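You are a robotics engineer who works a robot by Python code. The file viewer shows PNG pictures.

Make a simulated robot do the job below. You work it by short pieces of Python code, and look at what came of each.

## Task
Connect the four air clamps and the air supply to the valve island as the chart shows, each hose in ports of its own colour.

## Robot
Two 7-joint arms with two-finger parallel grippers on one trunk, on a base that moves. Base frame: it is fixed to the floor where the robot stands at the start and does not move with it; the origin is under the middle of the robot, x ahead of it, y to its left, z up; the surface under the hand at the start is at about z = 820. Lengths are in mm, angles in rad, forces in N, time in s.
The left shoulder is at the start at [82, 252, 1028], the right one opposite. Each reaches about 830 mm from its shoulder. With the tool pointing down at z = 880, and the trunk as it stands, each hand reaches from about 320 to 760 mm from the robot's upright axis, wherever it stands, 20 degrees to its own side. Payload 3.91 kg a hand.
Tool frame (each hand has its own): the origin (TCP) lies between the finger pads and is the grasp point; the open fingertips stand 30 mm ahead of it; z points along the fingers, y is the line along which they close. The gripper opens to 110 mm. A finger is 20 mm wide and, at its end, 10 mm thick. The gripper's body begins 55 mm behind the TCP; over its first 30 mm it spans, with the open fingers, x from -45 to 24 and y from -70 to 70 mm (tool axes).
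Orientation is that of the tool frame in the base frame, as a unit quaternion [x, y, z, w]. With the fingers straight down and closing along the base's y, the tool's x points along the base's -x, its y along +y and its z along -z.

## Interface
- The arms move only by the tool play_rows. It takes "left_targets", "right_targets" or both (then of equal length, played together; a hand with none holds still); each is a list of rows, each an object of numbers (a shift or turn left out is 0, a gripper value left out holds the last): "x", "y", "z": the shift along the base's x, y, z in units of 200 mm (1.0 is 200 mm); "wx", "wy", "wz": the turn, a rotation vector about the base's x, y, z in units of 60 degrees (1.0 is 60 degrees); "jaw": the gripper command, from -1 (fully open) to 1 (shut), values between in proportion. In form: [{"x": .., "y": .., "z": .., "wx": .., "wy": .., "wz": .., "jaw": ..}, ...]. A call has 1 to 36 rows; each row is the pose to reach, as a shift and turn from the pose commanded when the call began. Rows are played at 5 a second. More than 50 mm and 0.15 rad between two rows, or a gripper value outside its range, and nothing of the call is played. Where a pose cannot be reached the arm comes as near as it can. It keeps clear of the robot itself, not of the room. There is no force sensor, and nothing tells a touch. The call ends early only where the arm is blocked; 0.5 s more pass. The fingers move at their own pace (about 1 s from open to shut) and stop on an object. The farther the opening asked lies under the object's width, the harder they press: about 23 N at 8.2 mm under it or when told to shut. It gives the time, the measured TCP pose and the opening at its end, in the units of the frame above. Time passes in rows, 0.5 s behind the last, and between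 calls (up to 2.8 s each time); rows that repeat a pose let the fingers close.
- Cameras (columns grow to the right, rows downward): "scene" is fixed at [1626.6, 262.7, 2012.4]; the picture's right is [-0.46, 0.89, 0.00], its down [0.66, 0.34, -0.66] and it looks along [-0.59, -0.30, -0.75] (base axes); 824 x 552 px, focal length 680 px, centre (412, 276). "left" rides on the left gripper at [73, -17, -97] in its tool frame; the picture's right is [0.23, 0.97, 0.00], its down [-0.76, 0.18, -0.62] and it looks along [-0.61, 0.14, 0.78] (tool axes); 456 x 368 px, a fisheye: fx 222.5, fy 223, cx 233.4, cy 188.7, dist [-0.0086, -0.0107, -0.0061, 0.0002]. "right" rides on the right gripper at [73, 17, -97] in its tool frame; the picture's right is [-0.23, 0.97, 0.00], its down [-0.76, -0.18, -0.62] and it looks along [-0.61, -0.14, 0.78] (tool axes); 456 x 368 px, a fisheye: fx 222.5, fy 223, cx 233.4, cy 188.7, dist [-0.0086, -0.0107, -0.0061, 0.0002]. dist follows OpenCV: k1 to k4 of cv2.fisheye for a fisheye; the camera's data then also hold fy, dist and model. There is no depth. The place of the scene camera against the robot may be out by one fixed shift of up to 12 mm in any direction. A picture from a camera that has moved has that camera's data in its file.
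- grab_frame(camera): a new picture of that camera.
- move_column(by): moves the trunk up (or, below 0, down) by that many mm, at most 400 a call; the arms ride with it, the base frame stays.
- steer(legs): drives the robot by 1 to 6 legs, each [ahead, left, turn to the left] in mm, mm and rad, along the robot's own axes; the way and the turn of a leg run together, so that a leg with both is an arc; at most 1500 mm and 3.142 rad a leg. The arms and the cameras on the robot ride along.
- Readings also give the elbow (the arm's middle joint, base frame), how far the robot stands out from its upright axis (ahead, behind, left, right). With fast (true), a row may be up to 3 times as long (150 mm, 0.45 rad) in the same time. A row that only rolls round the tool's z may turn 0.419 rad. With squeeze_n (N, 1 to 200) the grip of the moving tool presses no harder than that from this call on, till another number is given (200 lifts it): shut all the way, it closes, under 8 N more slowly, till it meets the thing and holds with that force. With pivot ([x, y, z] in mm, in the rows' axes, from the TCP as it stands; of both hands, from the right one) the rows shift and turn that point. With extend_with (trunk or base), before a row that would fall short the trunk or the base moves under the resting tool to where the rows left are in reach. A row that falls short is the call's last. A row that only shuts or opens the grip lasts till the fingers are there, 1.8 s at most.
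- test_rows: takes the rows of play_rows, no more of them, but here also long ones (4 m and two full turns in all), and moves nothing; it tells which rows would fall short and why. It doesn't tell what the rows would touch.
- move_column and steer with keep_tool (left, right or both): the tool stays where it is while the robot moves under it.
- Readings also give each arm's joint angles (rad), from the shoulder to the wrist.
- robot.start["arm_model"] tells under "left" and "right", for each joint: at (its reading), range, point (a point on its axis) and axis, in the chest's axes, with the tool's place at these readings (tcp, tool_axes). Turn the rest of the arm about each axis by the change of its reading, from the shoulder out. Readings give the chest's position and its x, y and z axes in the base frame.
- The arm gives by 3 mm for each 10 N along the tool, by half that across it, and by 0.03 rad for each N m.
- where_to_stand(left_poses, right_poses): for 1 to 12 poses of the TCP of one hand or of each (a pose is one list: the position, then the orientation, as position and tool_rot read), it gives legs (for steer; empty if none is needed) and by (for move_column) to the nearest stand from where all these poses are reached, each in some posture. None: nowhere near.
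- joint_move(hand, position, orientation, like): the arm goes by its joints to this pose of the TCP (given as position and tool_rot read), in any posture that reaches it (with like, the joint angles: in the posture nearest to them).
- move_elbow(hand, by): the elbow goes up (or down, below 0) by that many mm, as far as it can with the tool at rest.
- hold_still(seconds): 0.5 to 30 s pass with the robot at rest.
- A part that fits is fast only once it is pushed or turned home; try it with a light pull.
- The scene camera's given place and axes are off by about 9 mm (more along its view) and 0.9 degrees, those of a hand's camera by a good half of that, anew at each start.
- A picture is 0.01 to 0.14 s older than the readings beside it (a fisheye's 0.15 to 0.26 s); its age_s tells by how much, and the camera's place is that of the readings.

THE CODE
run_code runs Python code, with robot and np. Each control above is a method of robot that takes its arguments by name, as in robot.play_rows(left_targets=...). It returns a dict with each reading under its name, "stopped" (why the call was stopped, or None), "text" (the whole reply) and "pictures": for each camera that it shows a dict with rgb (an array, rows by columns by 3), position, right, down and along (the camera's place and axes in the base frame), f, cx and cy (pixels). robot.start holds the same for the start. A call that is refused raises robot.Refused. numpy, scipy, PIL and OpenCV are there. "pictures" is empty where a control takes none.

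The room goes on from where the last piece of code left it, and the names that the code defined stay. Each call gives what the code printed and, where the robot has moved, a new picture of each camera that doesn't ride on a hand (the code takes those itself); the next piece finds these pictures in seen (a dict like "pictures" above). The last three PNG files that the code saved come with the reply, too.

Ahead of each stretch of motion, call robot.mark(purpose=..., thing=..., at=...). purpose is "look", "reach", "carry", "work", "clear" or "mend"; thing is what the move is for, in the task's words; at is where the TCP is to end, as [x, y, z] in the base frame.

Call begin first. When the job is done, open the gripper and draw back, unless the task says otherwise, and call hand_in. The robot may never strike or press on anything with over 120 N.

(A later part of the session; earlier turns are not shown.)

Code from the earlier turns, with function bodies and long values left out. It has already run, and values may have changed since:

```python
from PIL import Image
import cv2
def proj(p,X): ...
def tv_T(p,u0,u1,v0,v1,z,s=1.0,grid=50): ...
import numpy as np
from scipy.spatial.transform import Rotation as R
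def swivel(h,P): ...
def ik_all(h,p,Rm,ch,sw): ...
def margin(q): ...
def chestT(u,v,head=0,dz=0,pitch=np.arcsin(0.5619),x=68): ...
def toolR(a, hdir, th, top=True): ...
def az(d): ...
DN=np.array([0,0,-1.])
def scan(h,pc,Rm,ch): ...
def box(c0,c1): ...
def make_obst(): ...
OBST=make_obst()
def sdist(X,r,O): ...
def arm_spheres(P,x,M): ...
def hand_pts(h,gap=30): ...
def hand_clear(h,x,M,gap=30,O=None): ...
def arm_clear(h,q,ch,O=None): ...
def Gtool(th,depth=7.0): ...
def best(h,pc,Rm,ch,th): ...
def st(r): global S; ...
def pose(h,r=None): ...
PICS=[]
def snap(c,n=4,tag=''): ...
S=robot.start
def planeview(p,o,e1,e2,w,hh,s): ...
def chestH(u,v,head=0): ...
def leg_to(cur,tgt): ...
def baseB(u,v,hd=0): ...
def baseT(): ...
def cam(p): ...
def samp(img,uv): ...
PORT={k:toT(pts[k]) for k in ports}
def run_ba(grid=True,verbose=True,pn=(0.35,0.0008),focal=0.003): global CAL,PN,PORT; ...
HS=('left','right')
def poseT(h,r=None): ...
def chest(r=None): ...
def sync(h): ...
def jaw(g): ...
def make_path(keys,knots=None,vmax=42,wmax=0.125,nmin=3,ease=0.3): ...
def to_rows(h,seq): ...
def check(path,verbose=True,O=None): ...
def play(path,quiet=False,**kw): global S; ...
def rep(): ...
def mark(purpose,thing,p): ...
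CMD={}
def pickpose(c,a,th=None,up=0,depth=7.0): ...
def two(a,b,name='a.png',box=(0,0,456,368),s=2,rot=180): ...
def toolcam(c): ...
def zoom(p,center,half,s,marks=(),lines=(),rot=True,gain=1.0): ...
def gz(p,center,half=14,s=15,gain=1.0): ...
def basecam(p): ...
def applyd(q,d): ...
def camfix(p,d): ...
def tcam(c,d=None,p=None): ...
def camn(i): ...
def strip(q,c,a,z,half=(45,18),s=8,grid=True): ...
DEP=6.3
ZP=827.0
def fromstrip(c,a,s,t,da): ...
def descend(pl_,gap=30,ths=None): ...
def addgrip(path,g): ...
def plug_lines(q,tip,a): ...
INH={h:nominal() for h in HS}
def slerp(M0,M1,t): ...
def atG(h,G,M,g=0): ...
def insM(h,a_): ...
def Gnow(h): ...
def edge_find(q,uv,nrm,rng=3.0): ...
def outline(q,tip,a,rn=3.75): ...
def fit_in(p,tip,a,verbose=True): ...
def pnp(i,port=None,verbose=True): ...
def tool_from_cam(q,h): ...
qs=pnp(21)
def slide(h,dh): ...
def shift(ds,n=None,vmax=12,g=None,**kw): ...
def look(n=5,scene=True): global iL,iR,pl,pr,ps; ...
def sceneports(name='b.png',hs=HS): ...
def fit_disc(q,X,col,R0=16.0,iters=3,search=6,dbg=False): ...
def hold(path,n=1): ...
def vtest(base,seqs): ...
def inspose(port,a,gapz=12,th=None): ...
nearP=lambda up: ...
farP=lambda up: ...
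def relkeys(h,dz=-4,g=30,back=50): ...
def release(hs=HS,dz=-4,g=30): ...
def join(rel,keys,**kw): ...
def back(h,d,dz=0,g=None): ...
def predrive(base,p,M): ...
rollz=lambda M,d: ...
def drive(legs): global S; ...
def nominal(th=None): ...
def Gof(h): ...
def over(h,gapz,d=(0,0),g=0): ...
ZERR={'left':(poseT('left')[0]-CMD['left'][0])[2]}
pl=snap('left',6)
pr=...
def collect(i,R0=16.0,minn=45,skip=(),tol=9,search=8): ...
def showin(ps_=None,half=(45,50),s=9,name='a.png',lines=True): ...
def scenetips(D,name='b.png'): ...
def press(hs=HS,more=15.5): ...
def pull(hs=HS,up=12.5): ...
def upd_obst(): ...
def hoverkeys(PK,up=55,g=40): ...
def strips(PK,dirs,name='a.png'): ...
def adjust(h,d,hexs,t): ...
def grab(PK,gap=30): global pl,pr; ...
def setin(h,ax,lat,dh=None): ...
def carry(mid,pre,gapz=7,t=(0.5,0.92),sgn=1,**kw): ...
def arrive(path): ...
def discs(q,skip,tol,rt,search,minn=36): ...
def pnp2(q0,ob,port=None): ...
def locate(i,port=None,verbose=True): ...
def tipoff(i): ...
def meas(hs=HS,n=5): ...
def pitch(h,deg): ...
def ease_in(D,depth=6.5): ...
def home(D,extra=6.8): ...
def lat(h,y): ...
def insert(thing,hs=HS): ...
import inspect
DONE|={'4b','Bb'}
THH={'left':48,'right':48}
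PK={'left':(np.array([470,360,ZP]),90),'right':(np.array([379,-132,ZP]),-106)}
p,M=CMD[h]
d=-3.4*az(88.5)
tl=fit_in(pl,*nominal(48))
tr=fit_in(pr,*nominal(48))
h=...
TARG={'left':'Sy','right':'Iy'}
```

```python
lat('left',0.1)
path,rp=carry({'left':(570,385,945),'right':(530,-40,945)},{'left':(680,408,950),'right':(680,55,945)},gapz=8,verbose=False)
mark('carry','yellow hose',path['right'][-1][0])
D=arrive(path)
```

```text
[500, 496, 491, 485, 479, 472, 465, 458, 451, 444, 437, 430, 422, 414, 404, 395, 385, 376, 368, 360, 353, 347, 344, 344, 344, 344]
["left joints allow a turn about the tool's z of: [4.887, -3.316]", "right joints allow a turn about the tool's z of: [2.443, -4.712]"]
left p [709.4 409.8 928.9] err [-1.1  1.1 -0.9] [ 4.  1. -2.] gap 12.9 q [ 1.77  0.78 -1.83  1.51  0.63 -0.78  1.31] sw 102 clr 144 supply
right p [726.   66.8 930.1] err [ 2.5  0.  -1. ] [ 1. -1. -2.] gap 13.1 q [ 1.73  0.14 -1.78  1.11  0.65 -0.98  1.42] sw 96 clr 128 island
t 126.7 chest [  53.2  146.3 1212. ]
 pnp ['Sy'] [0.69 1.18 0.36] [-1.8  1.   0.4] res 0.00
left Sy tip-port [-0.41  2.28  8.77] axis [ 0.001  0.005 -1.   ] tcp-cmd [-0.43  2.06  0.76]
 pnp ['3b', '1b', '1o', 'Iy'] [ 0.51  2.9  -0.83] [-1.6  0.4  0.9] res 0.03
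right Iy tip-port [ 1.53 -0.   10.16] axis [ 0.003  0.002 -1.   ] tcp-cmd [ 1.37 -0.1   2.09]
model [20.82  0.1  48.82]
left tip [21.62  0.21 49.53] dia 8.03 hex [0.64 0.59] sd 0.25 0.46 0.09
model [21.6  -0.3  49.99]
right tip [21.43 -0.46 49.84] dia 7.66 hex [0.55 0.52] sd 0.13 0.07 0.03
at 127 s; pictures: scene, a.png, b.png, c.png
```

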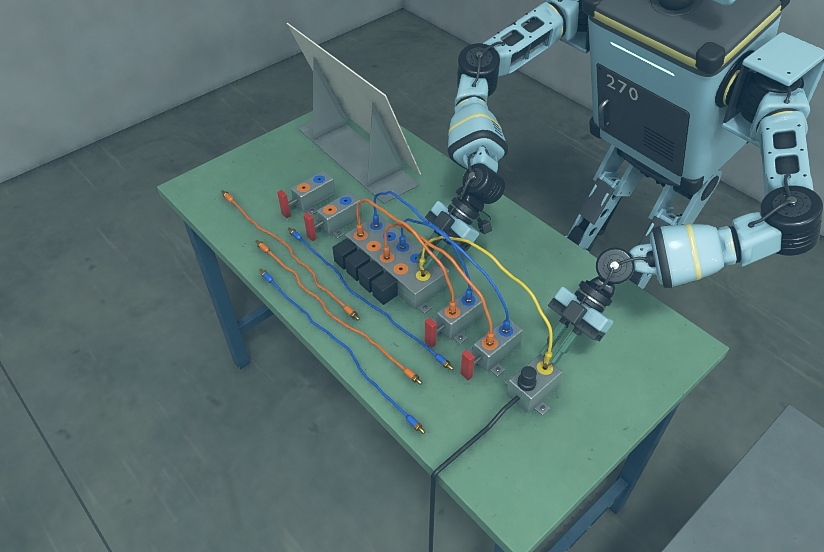

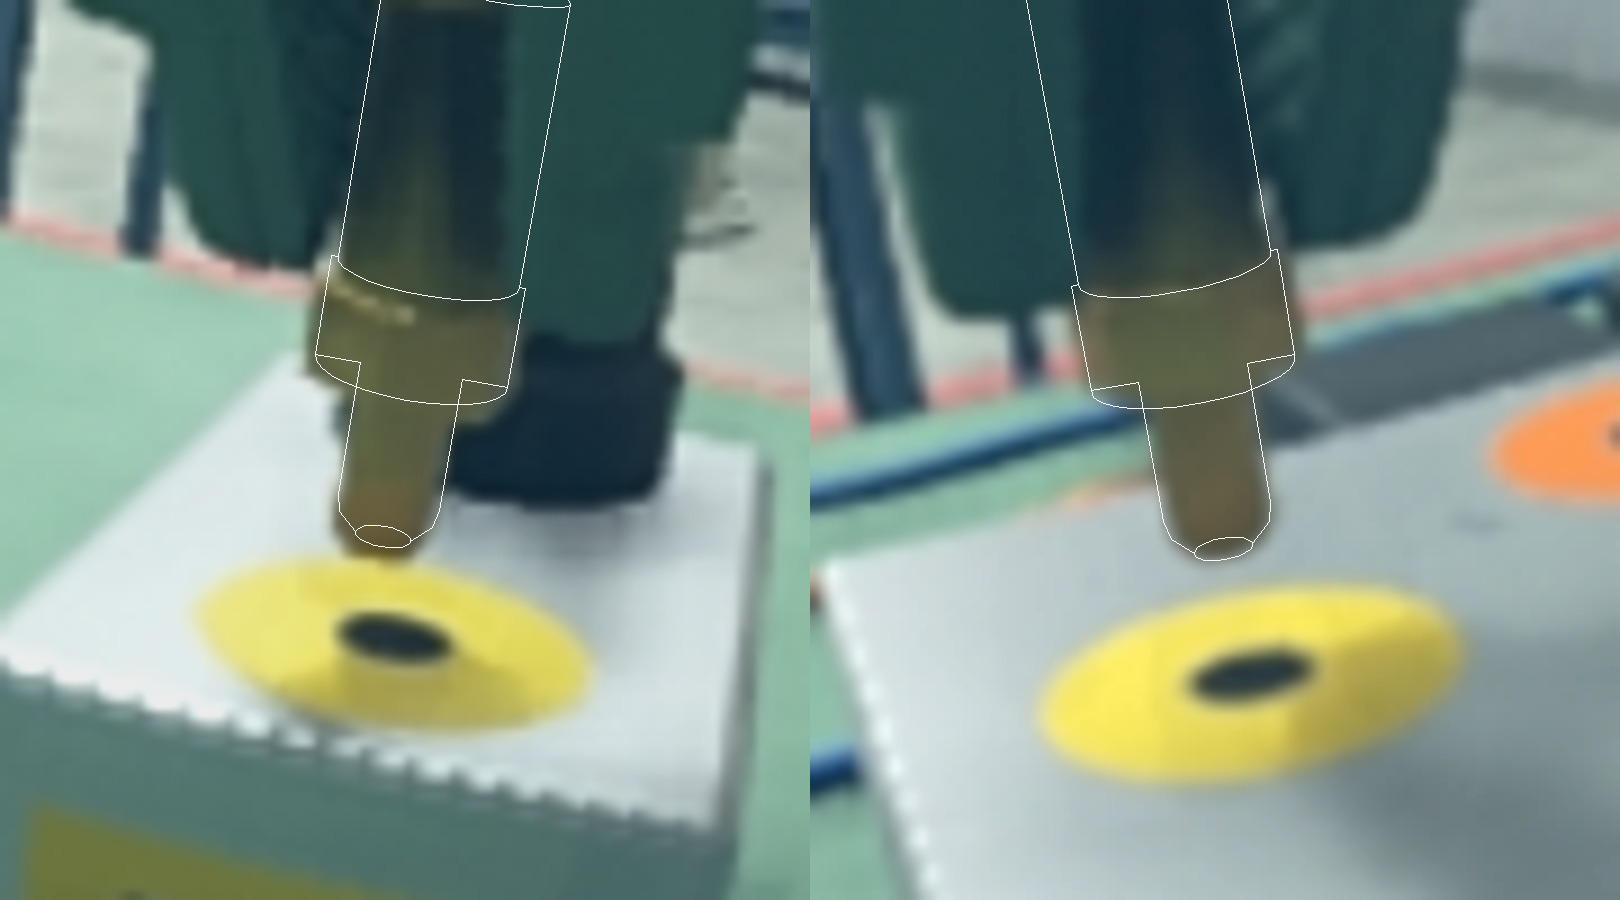

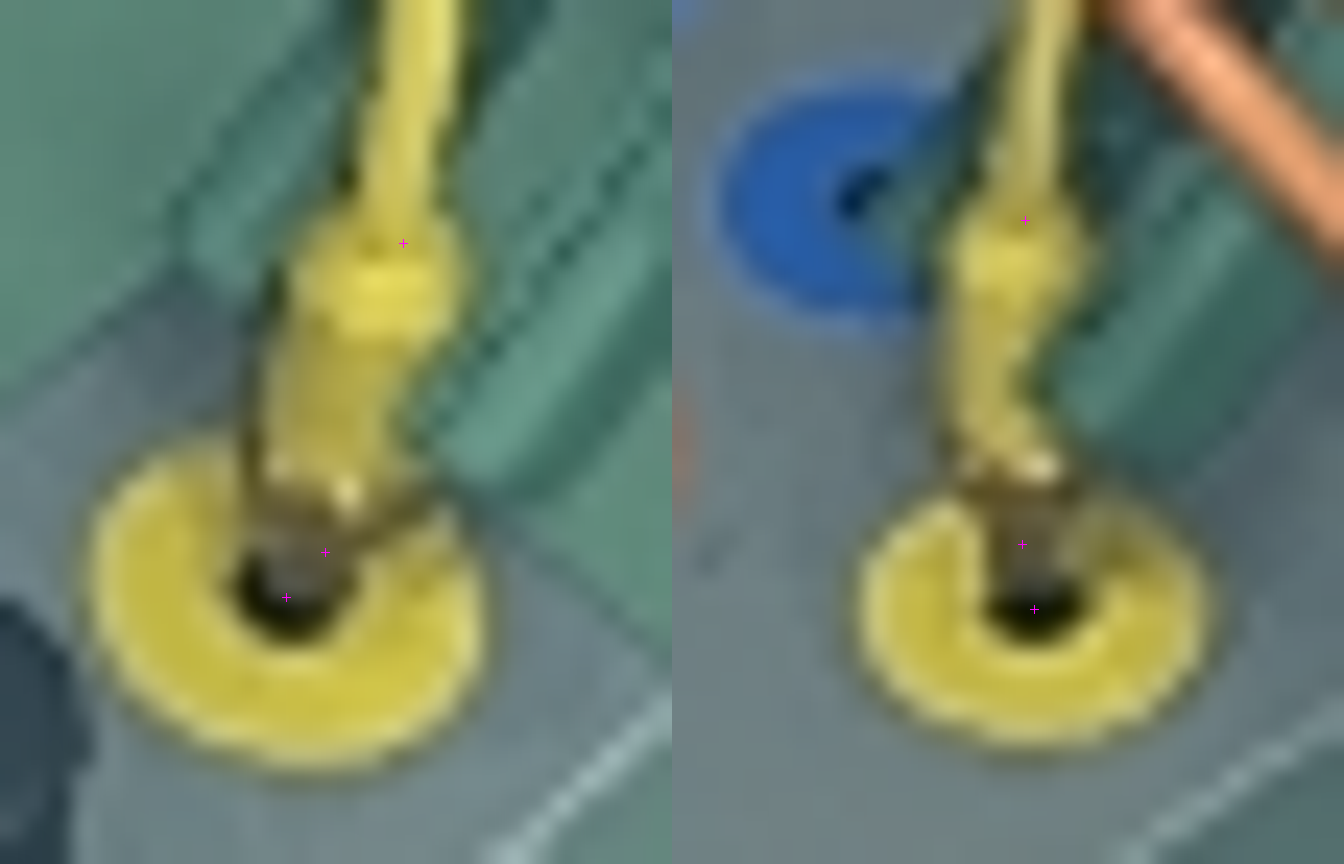

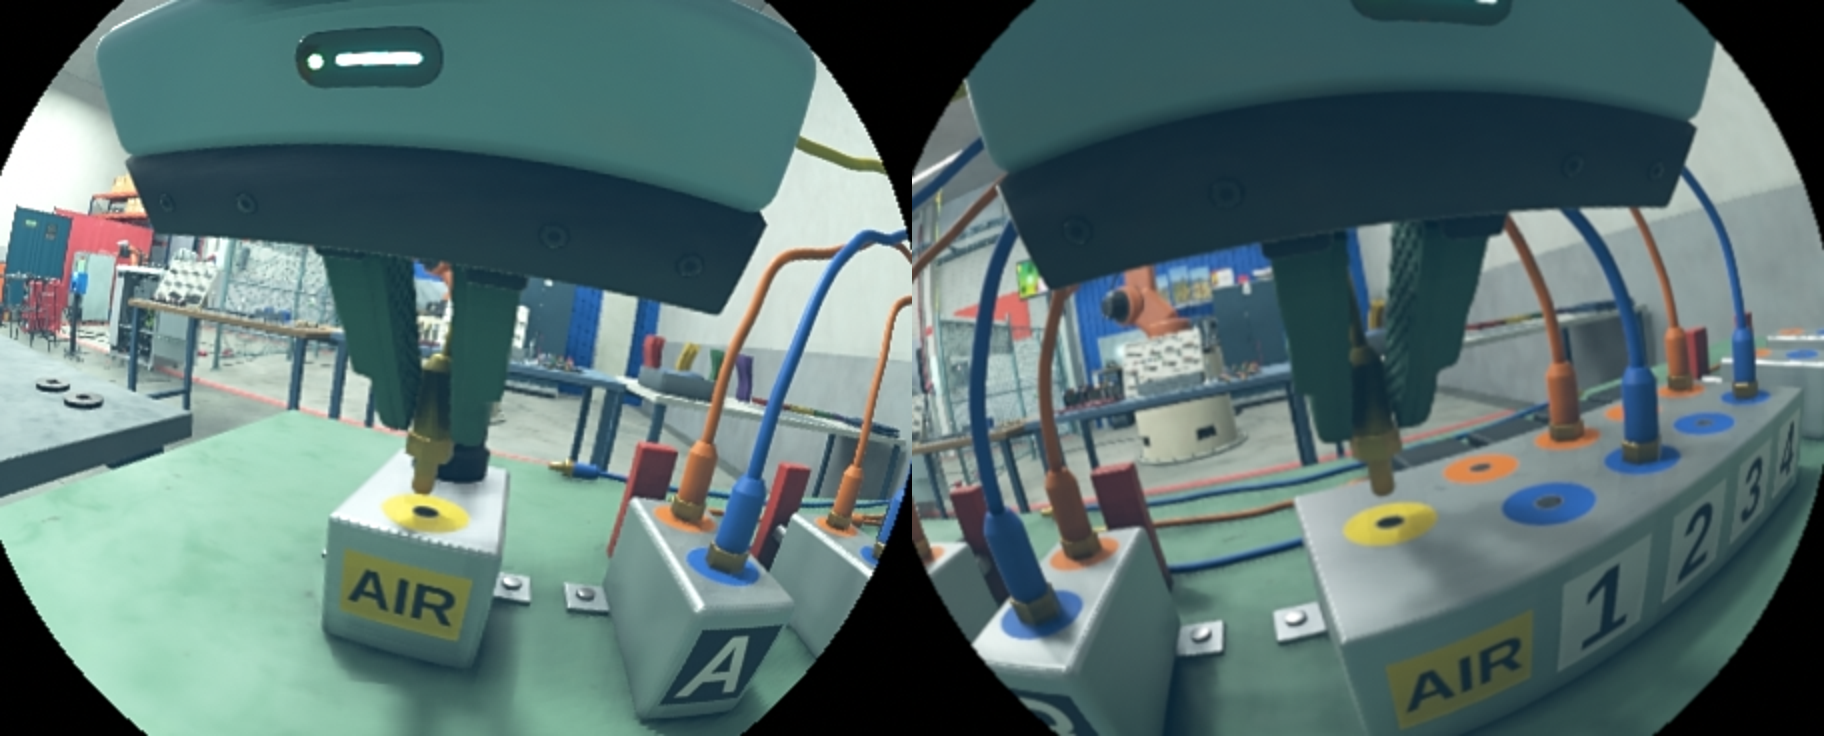

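```python
INH['left']=(np.array([21.62,0.15,49.53]),INH['left'][1]); INH['right']=(np.array([21.5,-0.35,49.9]),INH['right'][1])
ps=snap('scene',10)
D={h:tipoff(i) for h,i in (('left',iL),('right',iR))}
def scene_side(tip,p=None,name='a.png',zs=(0,50)):
    # vertical strip through the plug as seen by the scene camera: columns = lateral offset, rows = height
    p=p or ps; q=dict(qs); ray=tip-qs['position']; n=np.cross(ray,[0,0,1.]); n/=np.linalg.norm(n)
    s=10; tt,zz=np.meshgrid(np.arange(-16,16,1/s),np.arange(62,-18,-1/s))
    X=tip+tt[...,None]*n+zz[...,None]*np.array([0,0,1.])
    uv=proj(qs,X.reshape(-1,3)).astype(np.float32); im=cv2.remap(p['rgb'],uv[:,0].reshape(tt.shape),uv[:,1].reshape(tt.shape),cv2.INTER_CUBIC)
    im=np.clip(im*1.3,0,255).astype(np.uint8)
    for t in (-7,0,7):
        for z in range(-15,62,3): cv2.circle(im,(int((t+16)*s),int((62-z)*s)),1,(255,0,255),-1)
    for z in (0,14,22,44): cv2.line(im,(0,int((62-z)*s)),(20,int((62-z)*s)),(255,255,255),1)
    print('right in strip =',n.round(2))
    return im
ims=[scene_side(PORT[TARG[h]]+D[h]) for h in HS]+[scene_side(PORT[k]-[0,0,14]) for k in ('Ab','Ao','Bo')]
Image.fromarray(np.hstack(ims)).save('a.png')
```

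```text
pnp ['Sy'] [0.69 1.18 0.36] [-1.8  1.   0.4] res 0.00
left Sy tip-port [-0.41  2.34  7.7 ] axis [ 0.001  0.005 -1.   ] tcp-cmd [-0.43  2.06  0.76]
 pnp ['3b', '1b', '1o', 'Iy'] [ 0.51  2.9  -0.83] [-1.6  0.4  0.9] res 0.03
right Iy tip-port [ 1.52 -0.05 10.29] axis [ 0.003  0.002 -1.   ] tcp-cmd [ 1.37 -0.1   2.09]
right in strip = [-0.49  0.87  0.  ]
right in strip = [-0.73  0.68  0.  ]
right in strip = [-0.58  0.81  0.  ]
right in strip = [-0.61  0.79  0.  ]
right in strip = [-0.68  0.73  0.  ]
at 127 s; pictures: a.png
```

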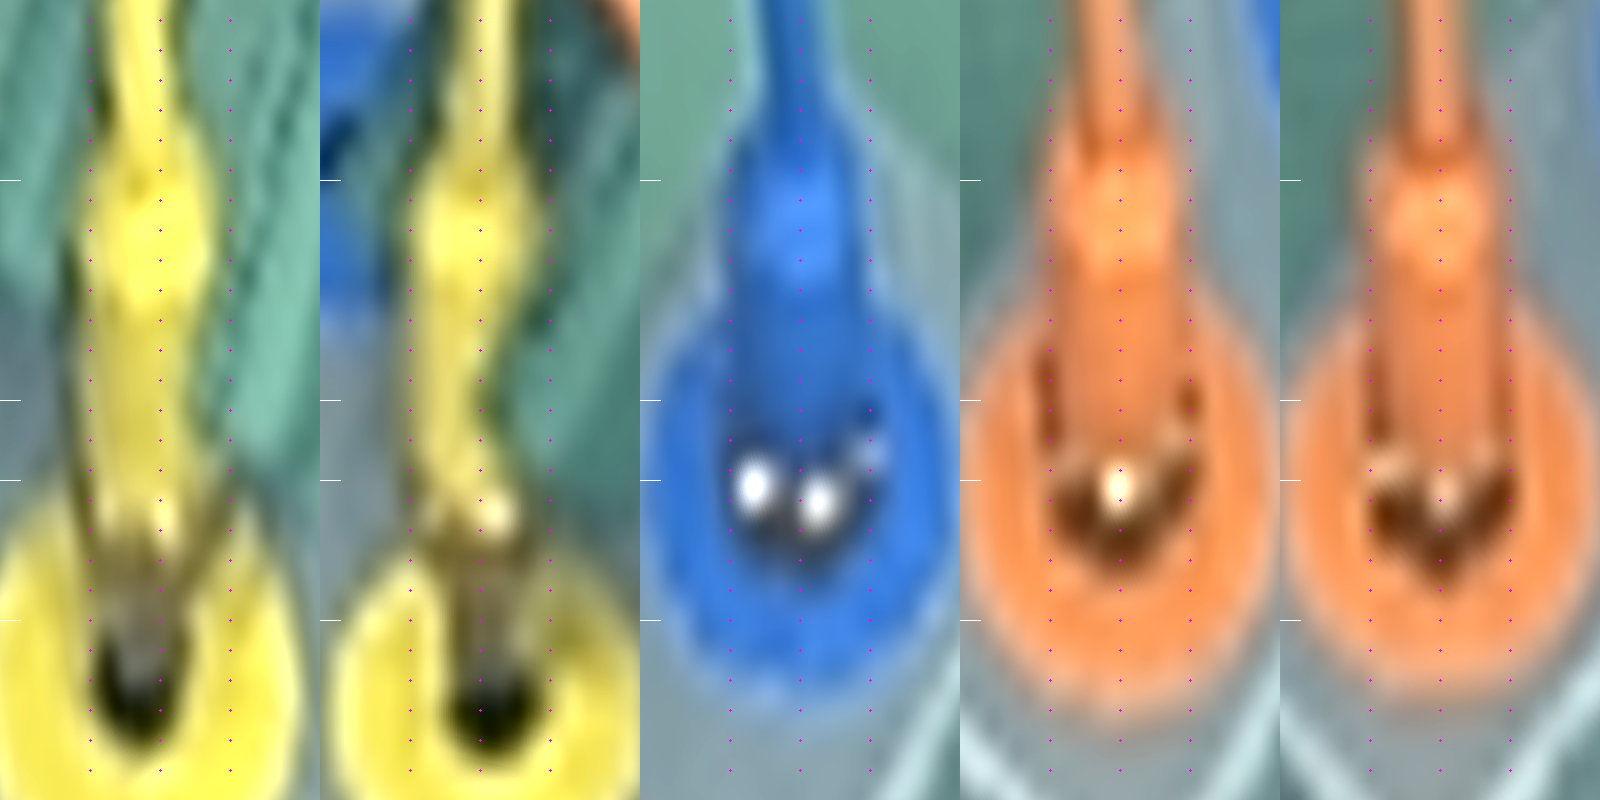

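```python
slide('left',1.7); slide('right',0.6)
D=insert('yellow hose')
```

```text
pnp ['Sy'] [0.69 1.18 0.36] [-1.8  1.   0.4] res 0.00
left Sy tip-port [1.29 2.59 7.  ] axis [ 0.001  0.005 -1.   ] tcp-cmd [-0.43  2.06  0.76]
 pnp ['3b', '1b', '1o', 'Iy'] [ 0.51  2.9  -0.83] [-1.6  0.4  0.9] res 0.03
right Iy tip-port [ 2.11 -0.19 10.05] axis [ 0.003  0.002 -1.   ] tcp-cmd [ 1.37 -0.1   2.09]
["left joints allow a turn about the tool's z of: [4.887, -3.316]", "right joints allow a turn about the tool's z of: [2.443, -4.887]"]
 pnp ['Sy'] [ 0.15 -0.28 -0.08] [0.4 0.2 0. ] res 0.00
left Sy tip-port [ 1.48 -0.04 -5.36] axis [ 0.006  0.003 -1.   ] tcp-cmd [0.79 1.99 1.78]
 pnp ['1b', '1o', 'Iy'] [-0.78  0.05  0.27] [-1.3 -1.5 -0.4] res 0.02
right Iy tip-port [ 1.   -0.31 -6.33] axis [ 0.012 -0.    -1.   ] tcp-cmd [ 1.91 -0.3   2.04]
["left joints allow a turn about the tool's z of: [4.887, -3.316]", "right joints allow a turn about the tool's z of: [2.443, -4.887]"]
 pnp ['Sy'] [-0.56 -1.65 -0.3 ] [ 2.2 -0.8 -0.2] res 0.03
left Sy tip-port [  2.07  -0.02 -14.63] axis [ 0.018  0.    -1.   ] tcp-cmd [0.76 2.2  7.64]
 pnp ['1b', '1o', 'Iy'] [-0.84 -1.57  1.23] [ 0.6 -0.4  0.3] res 0.07
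right Iy tip-port [  1.23  -0.38 -14.66] axis [ 0.026  0.004 -1.   ] tcp-cmd [ 1.45 -0.63  7.85]
left p [709.7 410.5 909.4] err [0.5 4.3 8.6] [  1. -19.   3.] gap 12.9 q [ 1.71  0.76 -1.81  1.48  0.55 -0.76  1.36] sw 101 clr 128 supply
right p [721.7  67.3 909.7] err [0.4 0.3 9.6] [  3. -26.   2.] gap 13.1 q [ 1.68  0.13 -1.78  1.08  0.58 -0.95  1.45] sw 96 clr 109 island
t 129.5 chest [  49.4  146.2 1211.1]
["left joints allow a turn about the tool's z of: [4.887, -3.316]", "right joints allow a turn about the tool's z of: [2.443, -4.887]"]
 pnp ['Sy'] [-0.3  -1.09 -0.22] [ 1.5 -0.4 -0.2] res 0.02
left Sy tip-port [  0.95  -0.12 -14.52] axis [-0.005  0.002 -1.   ] tcp-cmd [ 0.79  2.01 -4.75]
 pnp ['3b', '1b', '1o', 'Iy'] [-0.22 -1.42  0.29] [-1.6  0.3  1.2] res 0.26
right Iy tip-port [  0.77  -0.35 -14.85] axis [ 0.002  0.003 -1.   ] tcp-cmd [ 2.17 -0.53 -5.85]
left p [709.6 409.  909.4] err [ 0.4  2.8 -4.5] [1. 3. 3.] gap 12.9 q [ 1.73  0.77 -1.81  1.49  0.59 -0.77  1.33] sw 101 clr 131 supply
right p [723.8  66.5 909.4] err [ 2.5 -0.5 -4.8] [ 1. -0.  3.] gap 13.0 q [ 1.69  0.14 -1.77  1.09  0.61 -0.97  1.43] sw 95 clr 112 island
t 130.4 chest [  53.4  145.8 1211.5]
at 130 s; pictures: scene, c.png, b.png, a.png
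```

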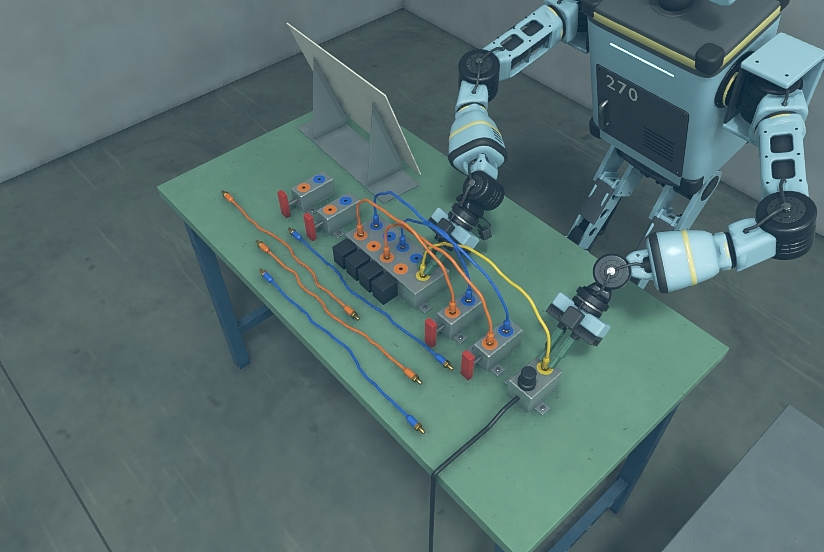

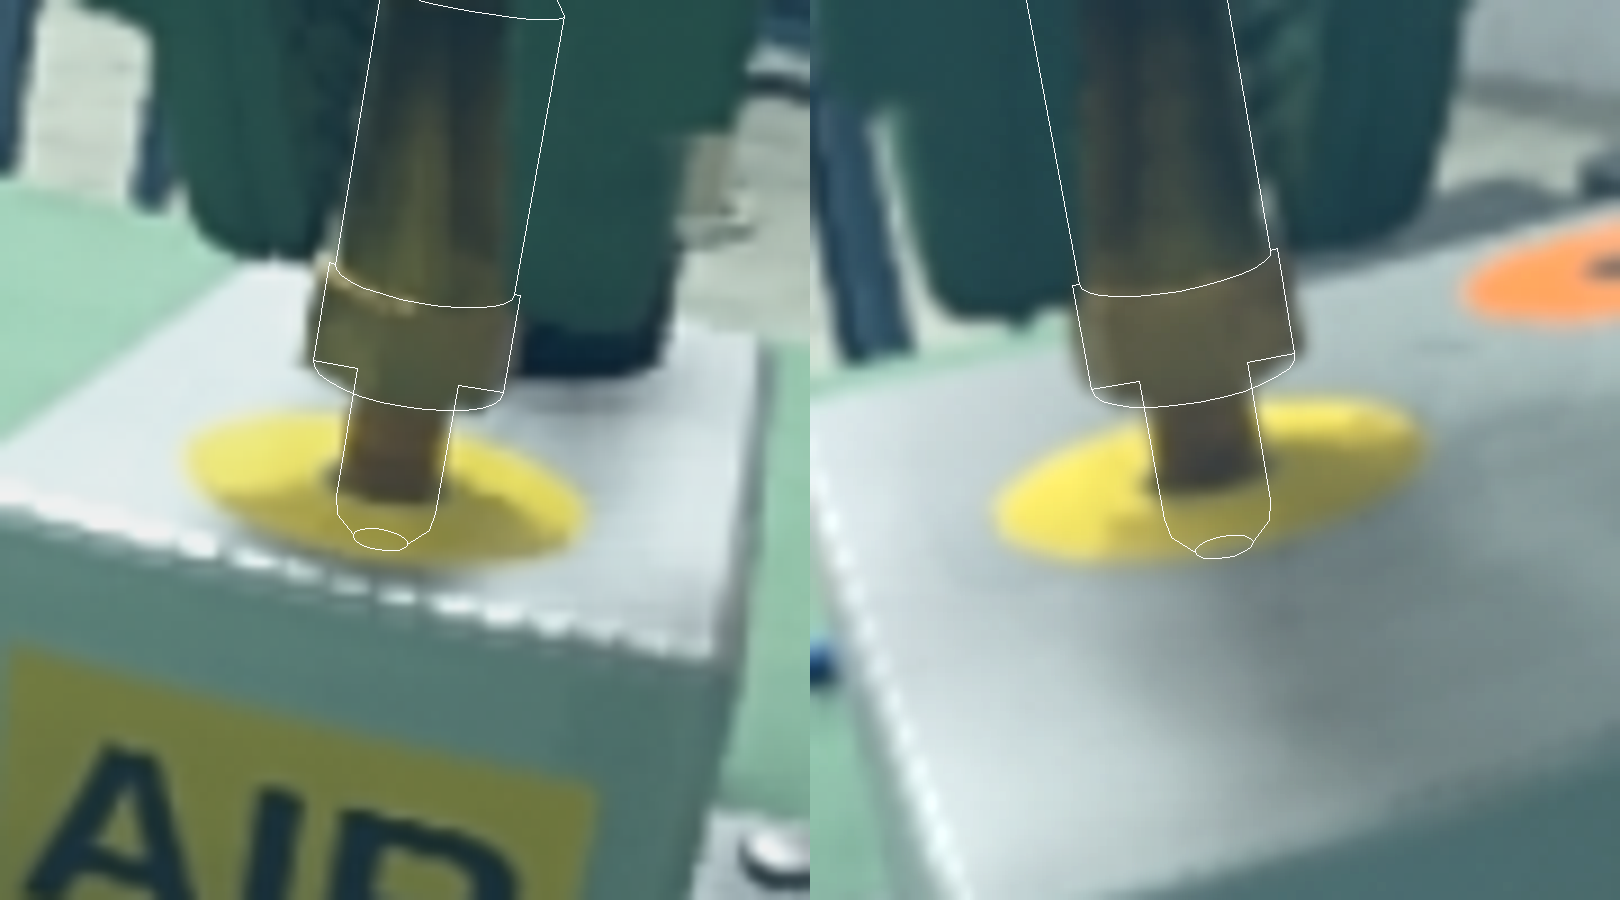

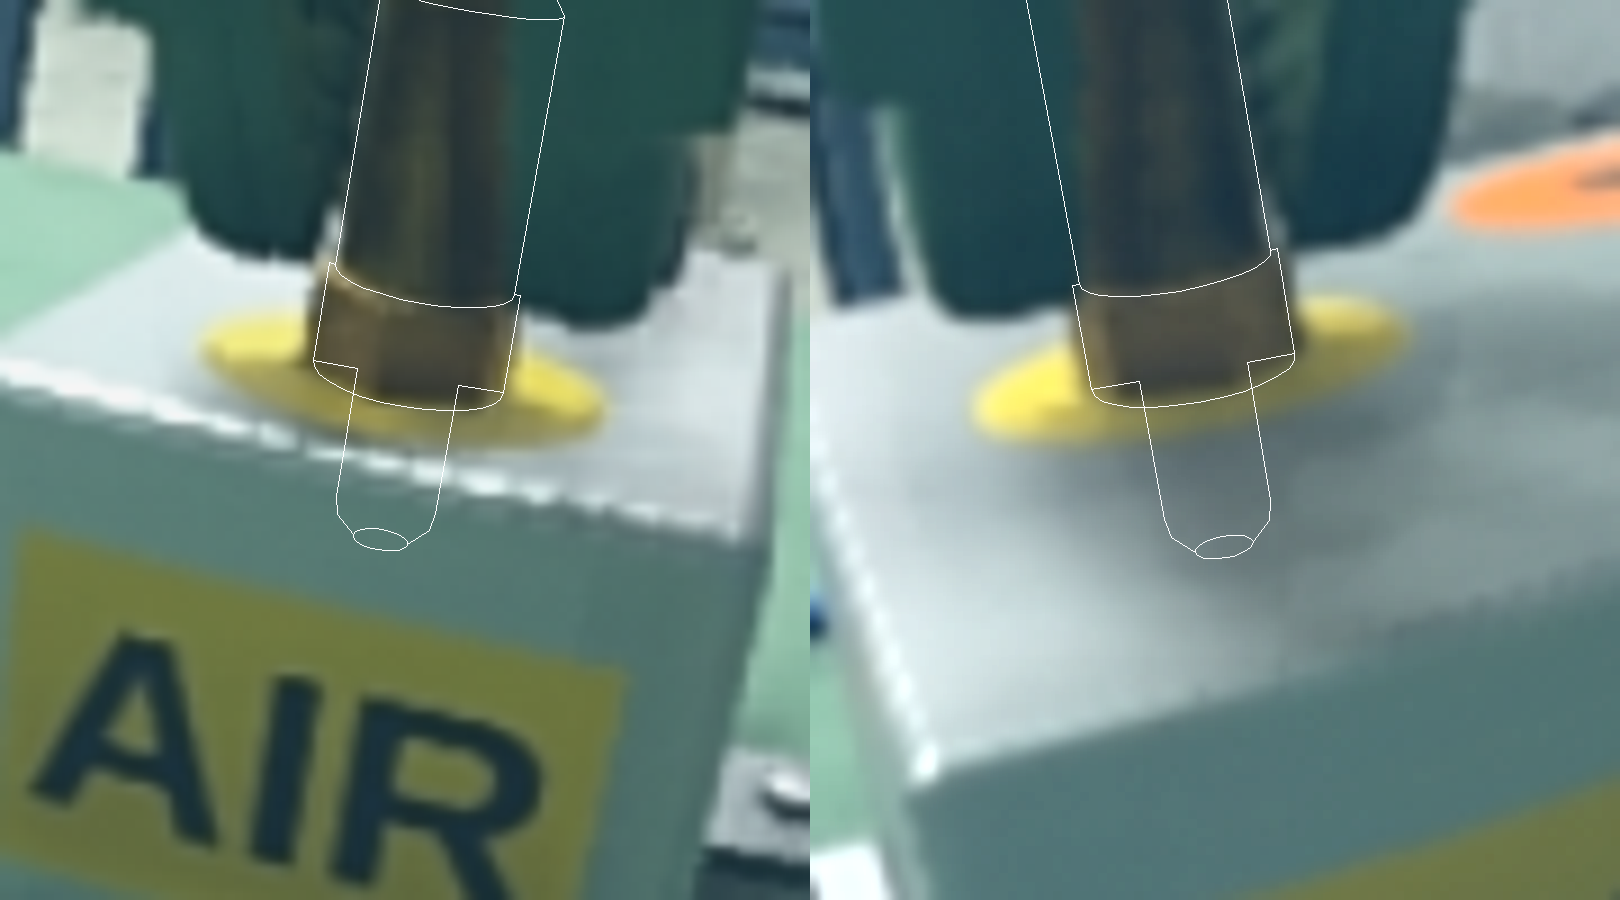

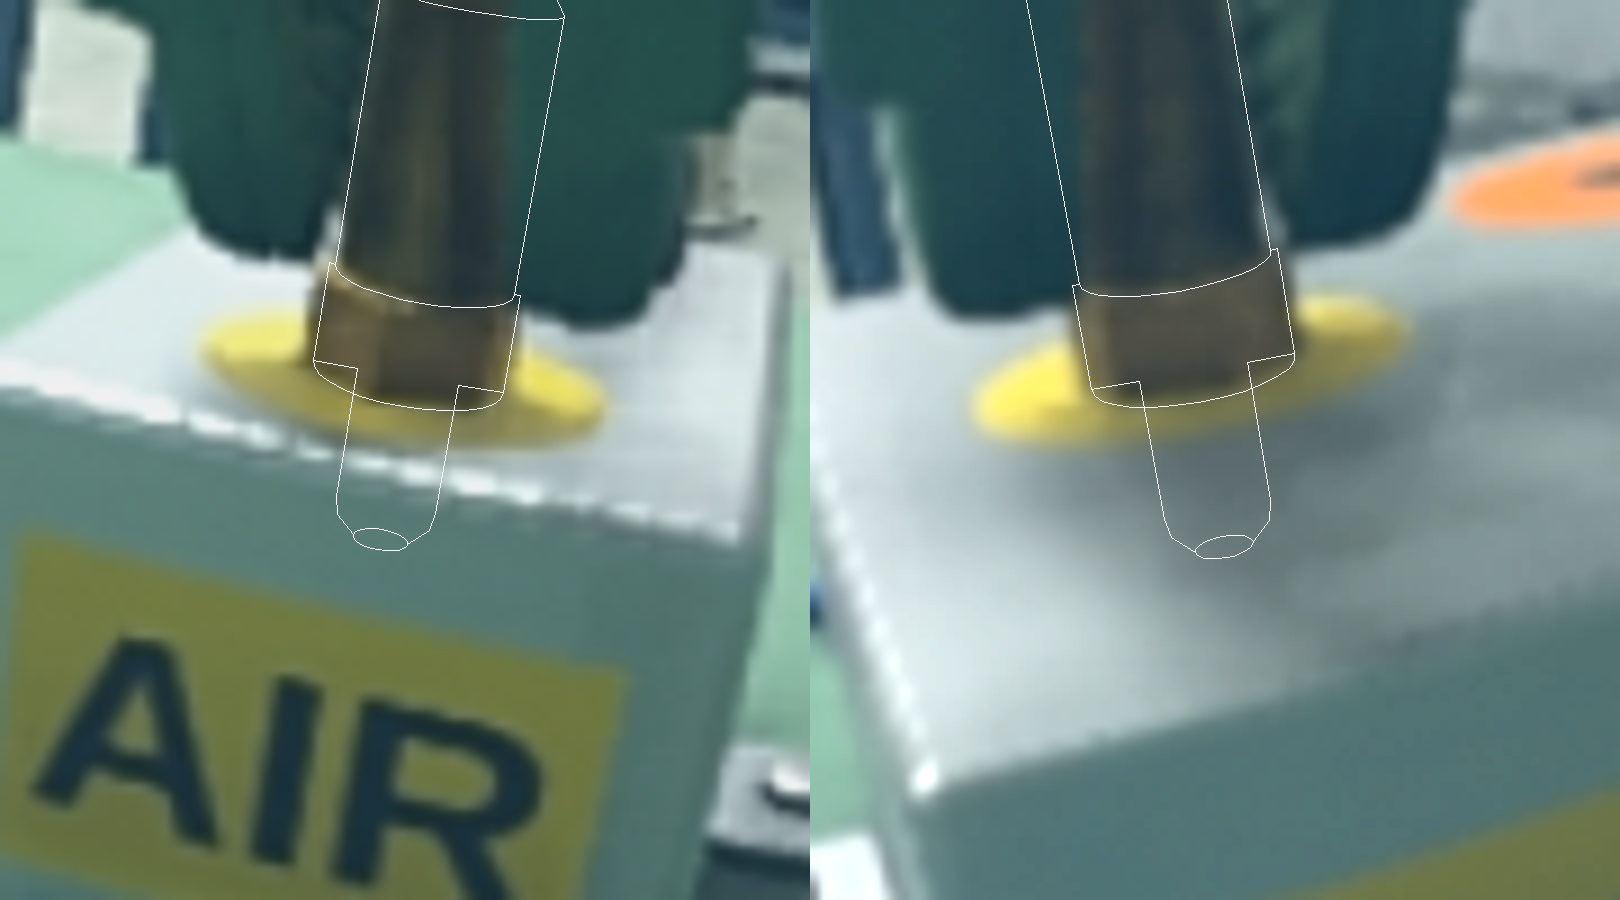

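```python
DONE|={'Sy','Iy'}; upd_obst()
ps=snap('scene',10); q=cam(ps)
FAR={'b4R':((993,300),90),'b4L':((993,-205),-90),'b3R':((851,235),90),'b3L':((863,-275),-90),'o2R':((923,215),90),'o2L':((946,-290),-90),'o3R':((913,0),90),'o3L':((912,-508),-90)}
ks=list(FAR); rows=[np.hstack([strip(q,FAR[k][0],FAR[k][1],ZP) for k in ks[i:i+2]]) for i in range(0,8,2)]
Image.fromarray(np.vstack(rows)).save('a.png')
Image.fromarray(tv_T(PICS[-1],680,1060,-620,460,ZP,s=1.6) if False else tv_T(ps,680,1060,-620,460,ZP,s=1.6)).save('b.png')
```

```text
at 130 s; pictures: a.png, b.png
```

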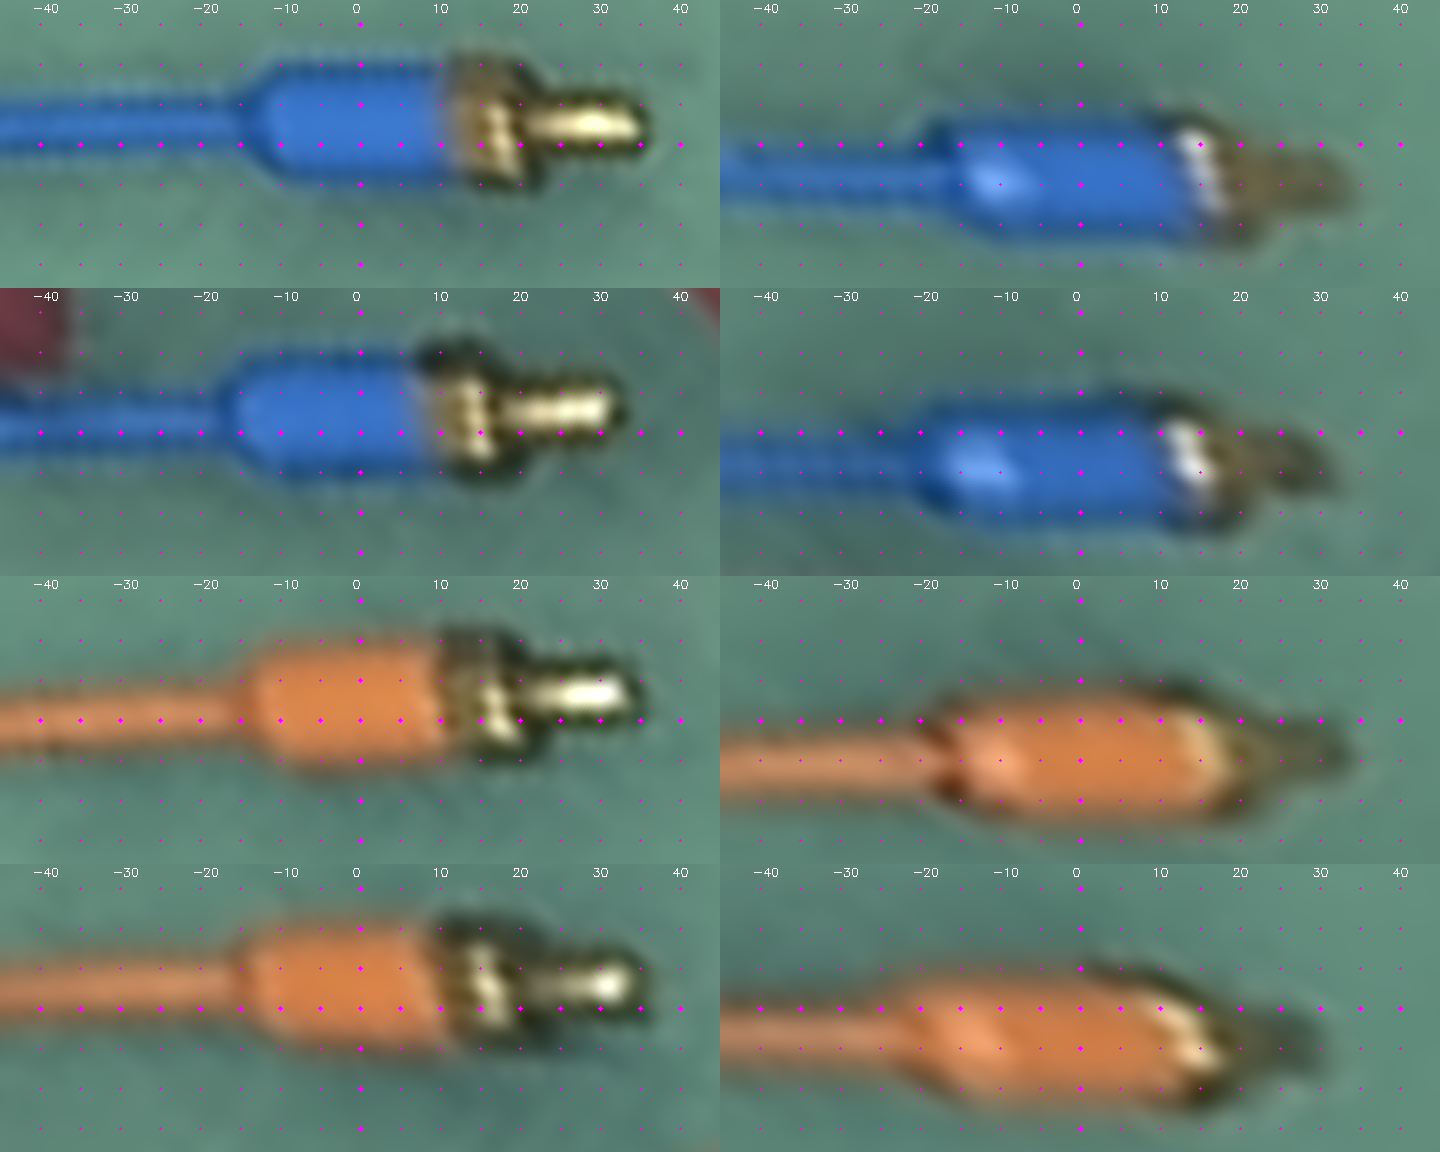

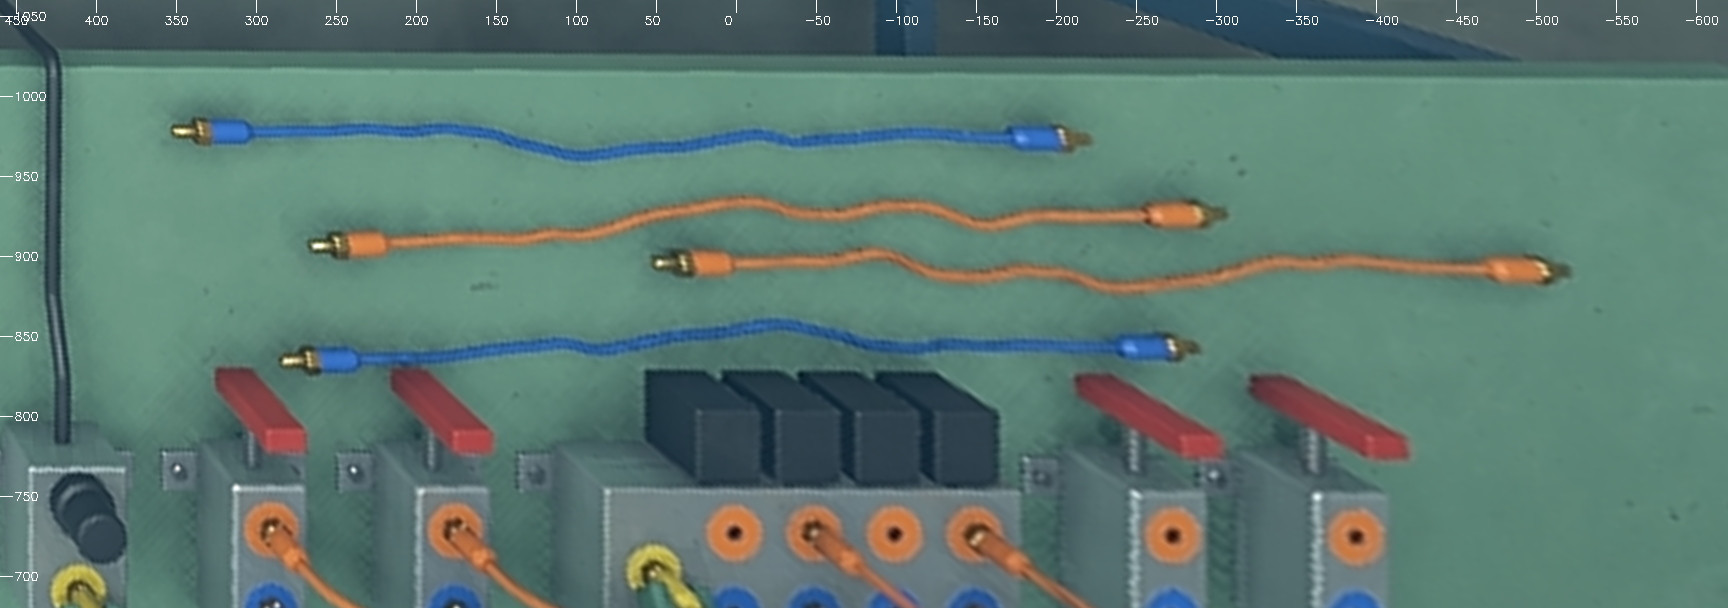

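```python
FAR={'b4R':((990.5,299),90),'b4L':((988.3,-202),-90),'b3R':((848.7,232),92),'b3L':((859,-269.5),-90),'o2R':((920.7,214.5),92),'o2L':((941.3,-287),-90),'o3R':((910,-0.5),91),'o3L':((908,-502),-91)}
import time
def scan(bu,bv,hd=np.pi,th=48):
    ch=chestH(bu,bv,hd); out={}
    for k,(c,a) in FAR.items():
        h='right' if k[-1]=='R' else 'left'
        if k=='b3R': c=(865,140); a=112
        if k=='b3L': a=-110
        out[k]=best(h,(*c,ZP),toolR(az(a),DN,th,False),ch,th)
    for k,h in (('3b','right'),('1b','right'),('3o','right'),('1o','right'),('Db','left'),('Cb','left'),('Do','left'),('Co','left')):
        out[k]=best(h,PORT[k]+[0,0,30],toolR(DN,az(180),th,False),ch,th)
    return out
t0=time.time()
for bu,bv in ((1340,-100),(1380,-100),(1360,-40),(1360,-160)):
    o=scan(bu,bv); print(bu,bv,{k:(v[:2] if v else None) for k,v in o.items()})
print(time.time()-t0)
print([ (da,g,np.round(hand_clear('left',*pickpose((859,-269.5,ZP),-90+da,48,depth=DEP),g,O={k:v for k,v in OBST.items() if k!='table'})[0],1)) for da in (0,-10,-15,-20,-25) for g in (24,32)])
```

```text
1340 -100 {'b4R': (100, 120), 'b4L': (100, 130), 'b3R': (90, 130), 'b3L': (100, 130), 'o2R': (100, 130), 'o2L': (100, 130), 'o3R': (100, 130), 'o3L': (100, 120), '3b': (30, 140), '1b': (30, 130), '3o': (30, 140), '1o': (40, 130), 'Db': (40, 120), 'Cb': (30, 130), 'Do': (60, 120), 'Co': (40, 130)}
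1380 -100 {'b4R': (100, 120), 'b4L': (100, 130), 'b3R': (90, 130), 'b3L': (90, 130), 'o2R': (100, 130), 'o2L': (100, 130), 'o3R': (100, 130), 'o3L': (90, 130), '3b': (30, 140), '1b': (30, 130), '3o': (30, 140), '1o': (30, 130), 'Db': (30, 130), 'Cb': (30, 130), 'Do': (50, 120), 'Co': (30, 130)}
1360 -40 {'b4R': (100, 120), 'b4L': (100, 130), 'b3R': (90, 130), 'b3L': (90, 130), 'o2R': (100, 130), 'o2L': (100, 130), 'o3R': (100, 120), 'o3L': (80, 120), '3b': (30, 140), '1b': (30, 130), '3o': (30, 140), '1o': (30, 130), 'Db': (50, 120), 'Cb': (30, 130), 'Do': (60, 120), 'Co': (50, 120)}
1360 -160 {'b4R': (90, 120), 'b4L': (100, 120), 'b3R': (80, 130), 'b3L': (90, 130), 'o2R': (100, 120), 'o2L': (100, 130), 'o3R': (100, 130), 'o3L': (100, 130), '3b': (30, 130), '1b': (30, 130), '3o': (30, 130), '1o': (40, 130), 'Db': (30, 130), 'Cb': (30, 130), 'Do': (40, 130), 'Co': (30, 130)}
1.1876885890960693
[(0, 24, np.float64(-9.6)), (0, 32, np.float64(-8.9)), (-10, 24, np.float64(-6.9)), (-10, 32, np.float64(-9.7)), (-15, 24, np.float64(-5.3)), (-15, 32, np.float64(-9.2)), (-20, 24, np.float64(-3.6)), (-20, 32, np.float64(-7.3)), (-25, 24, np.float64(-1.7)), (-25, 32, np.float64(-5.3))]
at 130 s; pictures: none, as the robot has not moved
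```

```python
BF=(1360,-100,np.pi)
THH={'left':48,'right':48}
PK={'left':(np.array([*FAR['b4L'][0],ZP]),-90),'right':(np.array([*FAR['b4R'][0],ZP]),90)}
hv=hoverkeys(PK,up=110)
pre={h:predrive(BF,*hv[h][0][:2]) for h in HS}
keys={}
for h in HS:
    b_=back(h,60,-4,34); p2,M2=pre[h]
    pm={'left':np.array([530,340,965.]),'right':np.array([470,-30,965.])}[h]
    keys[h]=[b_,(pm,slerp(b_[1],M2,0.5),40),(p2,M2,40)]
path=hold(join(release(),keys,vmax=42,wmax=0.14,ease=0.2)); rp=check(path)
Och={k:v for k,v in OBST.items() if k in('chart','sup1','sup2')}
print([int(hand_clear('right',p,M,g,O=Och)[0]) for p,M,g in path['right']])
print({h:pre[h][0].round() for h in HS}); print(rp['right'] if False else [type(x) for x in rp['right']])
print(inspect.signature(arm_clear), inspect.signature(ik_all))
```

```text
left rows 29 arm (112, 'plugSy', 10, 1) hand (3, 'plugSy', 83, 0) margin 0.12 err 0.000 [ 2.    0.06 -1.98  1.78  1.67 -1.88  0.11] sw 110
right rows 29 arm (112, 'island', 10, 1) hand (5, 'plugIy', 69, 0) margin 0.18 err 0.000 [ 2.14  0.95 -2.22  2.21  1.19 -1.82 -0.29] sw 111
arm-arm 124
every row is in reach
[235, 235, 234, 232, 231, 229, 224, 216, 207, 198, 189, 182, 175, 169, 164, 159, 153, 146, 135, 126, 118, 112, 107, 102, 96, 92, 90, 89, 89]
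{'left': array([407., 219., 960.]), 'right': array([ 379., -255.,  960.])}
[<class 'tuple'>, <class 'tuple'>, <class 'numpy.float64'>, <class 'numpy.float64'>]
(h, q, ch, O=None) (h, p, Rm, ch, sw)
at 130 s; pictures: scene
```

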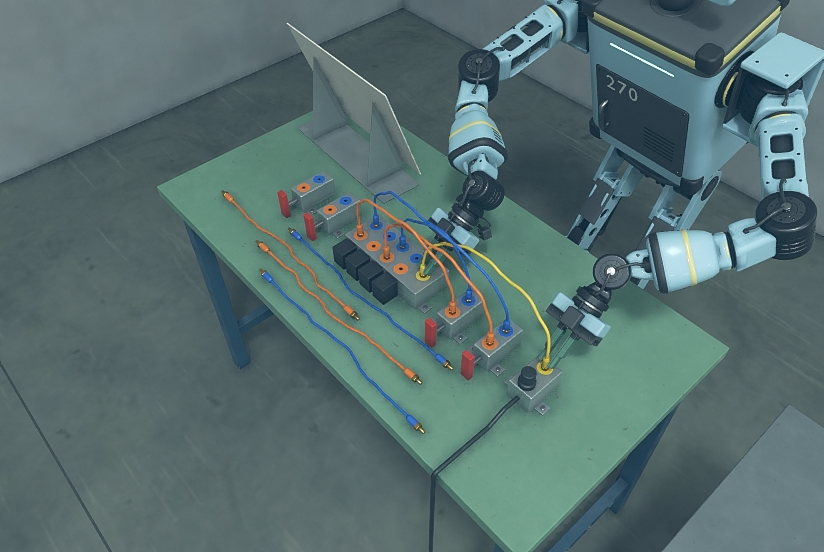

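```python
way=[tuple(baseT()),(-40,-560,0),(675,-1275,np.pi/2),(1390,-560,np.pi),BF]
def legs_of(way):
    cur=S['robot x, y, heading']; L=[]
    for w in way[1:]:
        t=baseB(*w); L.append(leg_to(cur,t)); cur=t
    return L
L=legs_of(way); print(np.round(L,3))
def along(cur,leg,f):
    x,y,hd=cur; a,l,t=leg; t*=f
    V=np.eye(2)*f if abs(t)<1e-6 else np.array([[np.sin(t),-(1-np.cos(t))],[1-np.cos(t),np.sin(t)]])/t*f
    d=R.from_euler('z',hd).as_matrix()[:2,:2]@V@[a,l]; return (x+d[0],y+d[1],hd+t)
b0=baseT(); qs_={'left':np.array([2.,0.06,-1.98,1.78,1.67,-1.88,0.11]),'right':np.array([2.14,0.95,-2.22,2.21,1.19,-1.82,-0.29])}
cur=tuple(b0)
for leg in L:
    out=[]
    for f in np.linspace(0,1,13):
        b=along(cur,leg,f); Rz=R.from_euler('z',b[2]-b0[2]).as_matrix(); row=[]
        for h in HS:
            p=Rz@(pre[h][0]-[b0[0],b0[1],0])+[b[0],b[1],0]; row.append(int(hand_clear(h,p,Rz@pre[h][1],40)[0])); row.append(int(arm_clear(h,qs_[h],chestH(*b))[0]))
        dt=np.hypot(max(375-b[0],0,b[0]-1036),max(-672-b[1],0,b[1]-622))
        out.append((min(row),int(dt)))
    print(out); cur=along(cur,leg,1); print(np.round(cur,2))
im=Image.fromarray(ps['rgb']); im.resize((1648,1104),Image.LANCZOS).save('a.png')
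```

```text
[[  -51.752  -711.737     0.053]
 [    0.    -1123.119     1.571]
 [    0.    -1123.119     1.571]
 [   30.     -460.        0.   ]]
[(89, 344), (90, 351), (93, 358), (95, 365), (97, 372), (98, 378), (100, 384), (101, 390), (104, 395), (113, 400), (115, 405), (117, 410), (119, 415)]
[ -40. -560.   -0.]
[(119, 415), (118, 408), (113, 397), (103, 395), (98, 402), (101, 419), (111, 444), (122, 474), (135, 510), (149, 548), (159, 578), (171, 596), (183, 603)]
[  675.   -1275.       1.57]
[(183, 603), (196, 596), (178, 578), (168, 548), (170, 507), (173, 461), (173, 419), (170, 383), (164, 356), (148, 340), (132, 337), (124, 347), (124, 354)]
[1390.   -560.      3.14]
[(124, 354), (124, 351), (124, 349), (124, 346), (124, 344), (124, 341), (124, 339), (124, 336), (124, 334), (121, 331), (122, 329), (118, 326), (120, 324)]
[1360.   -100.      3.14]
at 130 s; pictures: a.png
```

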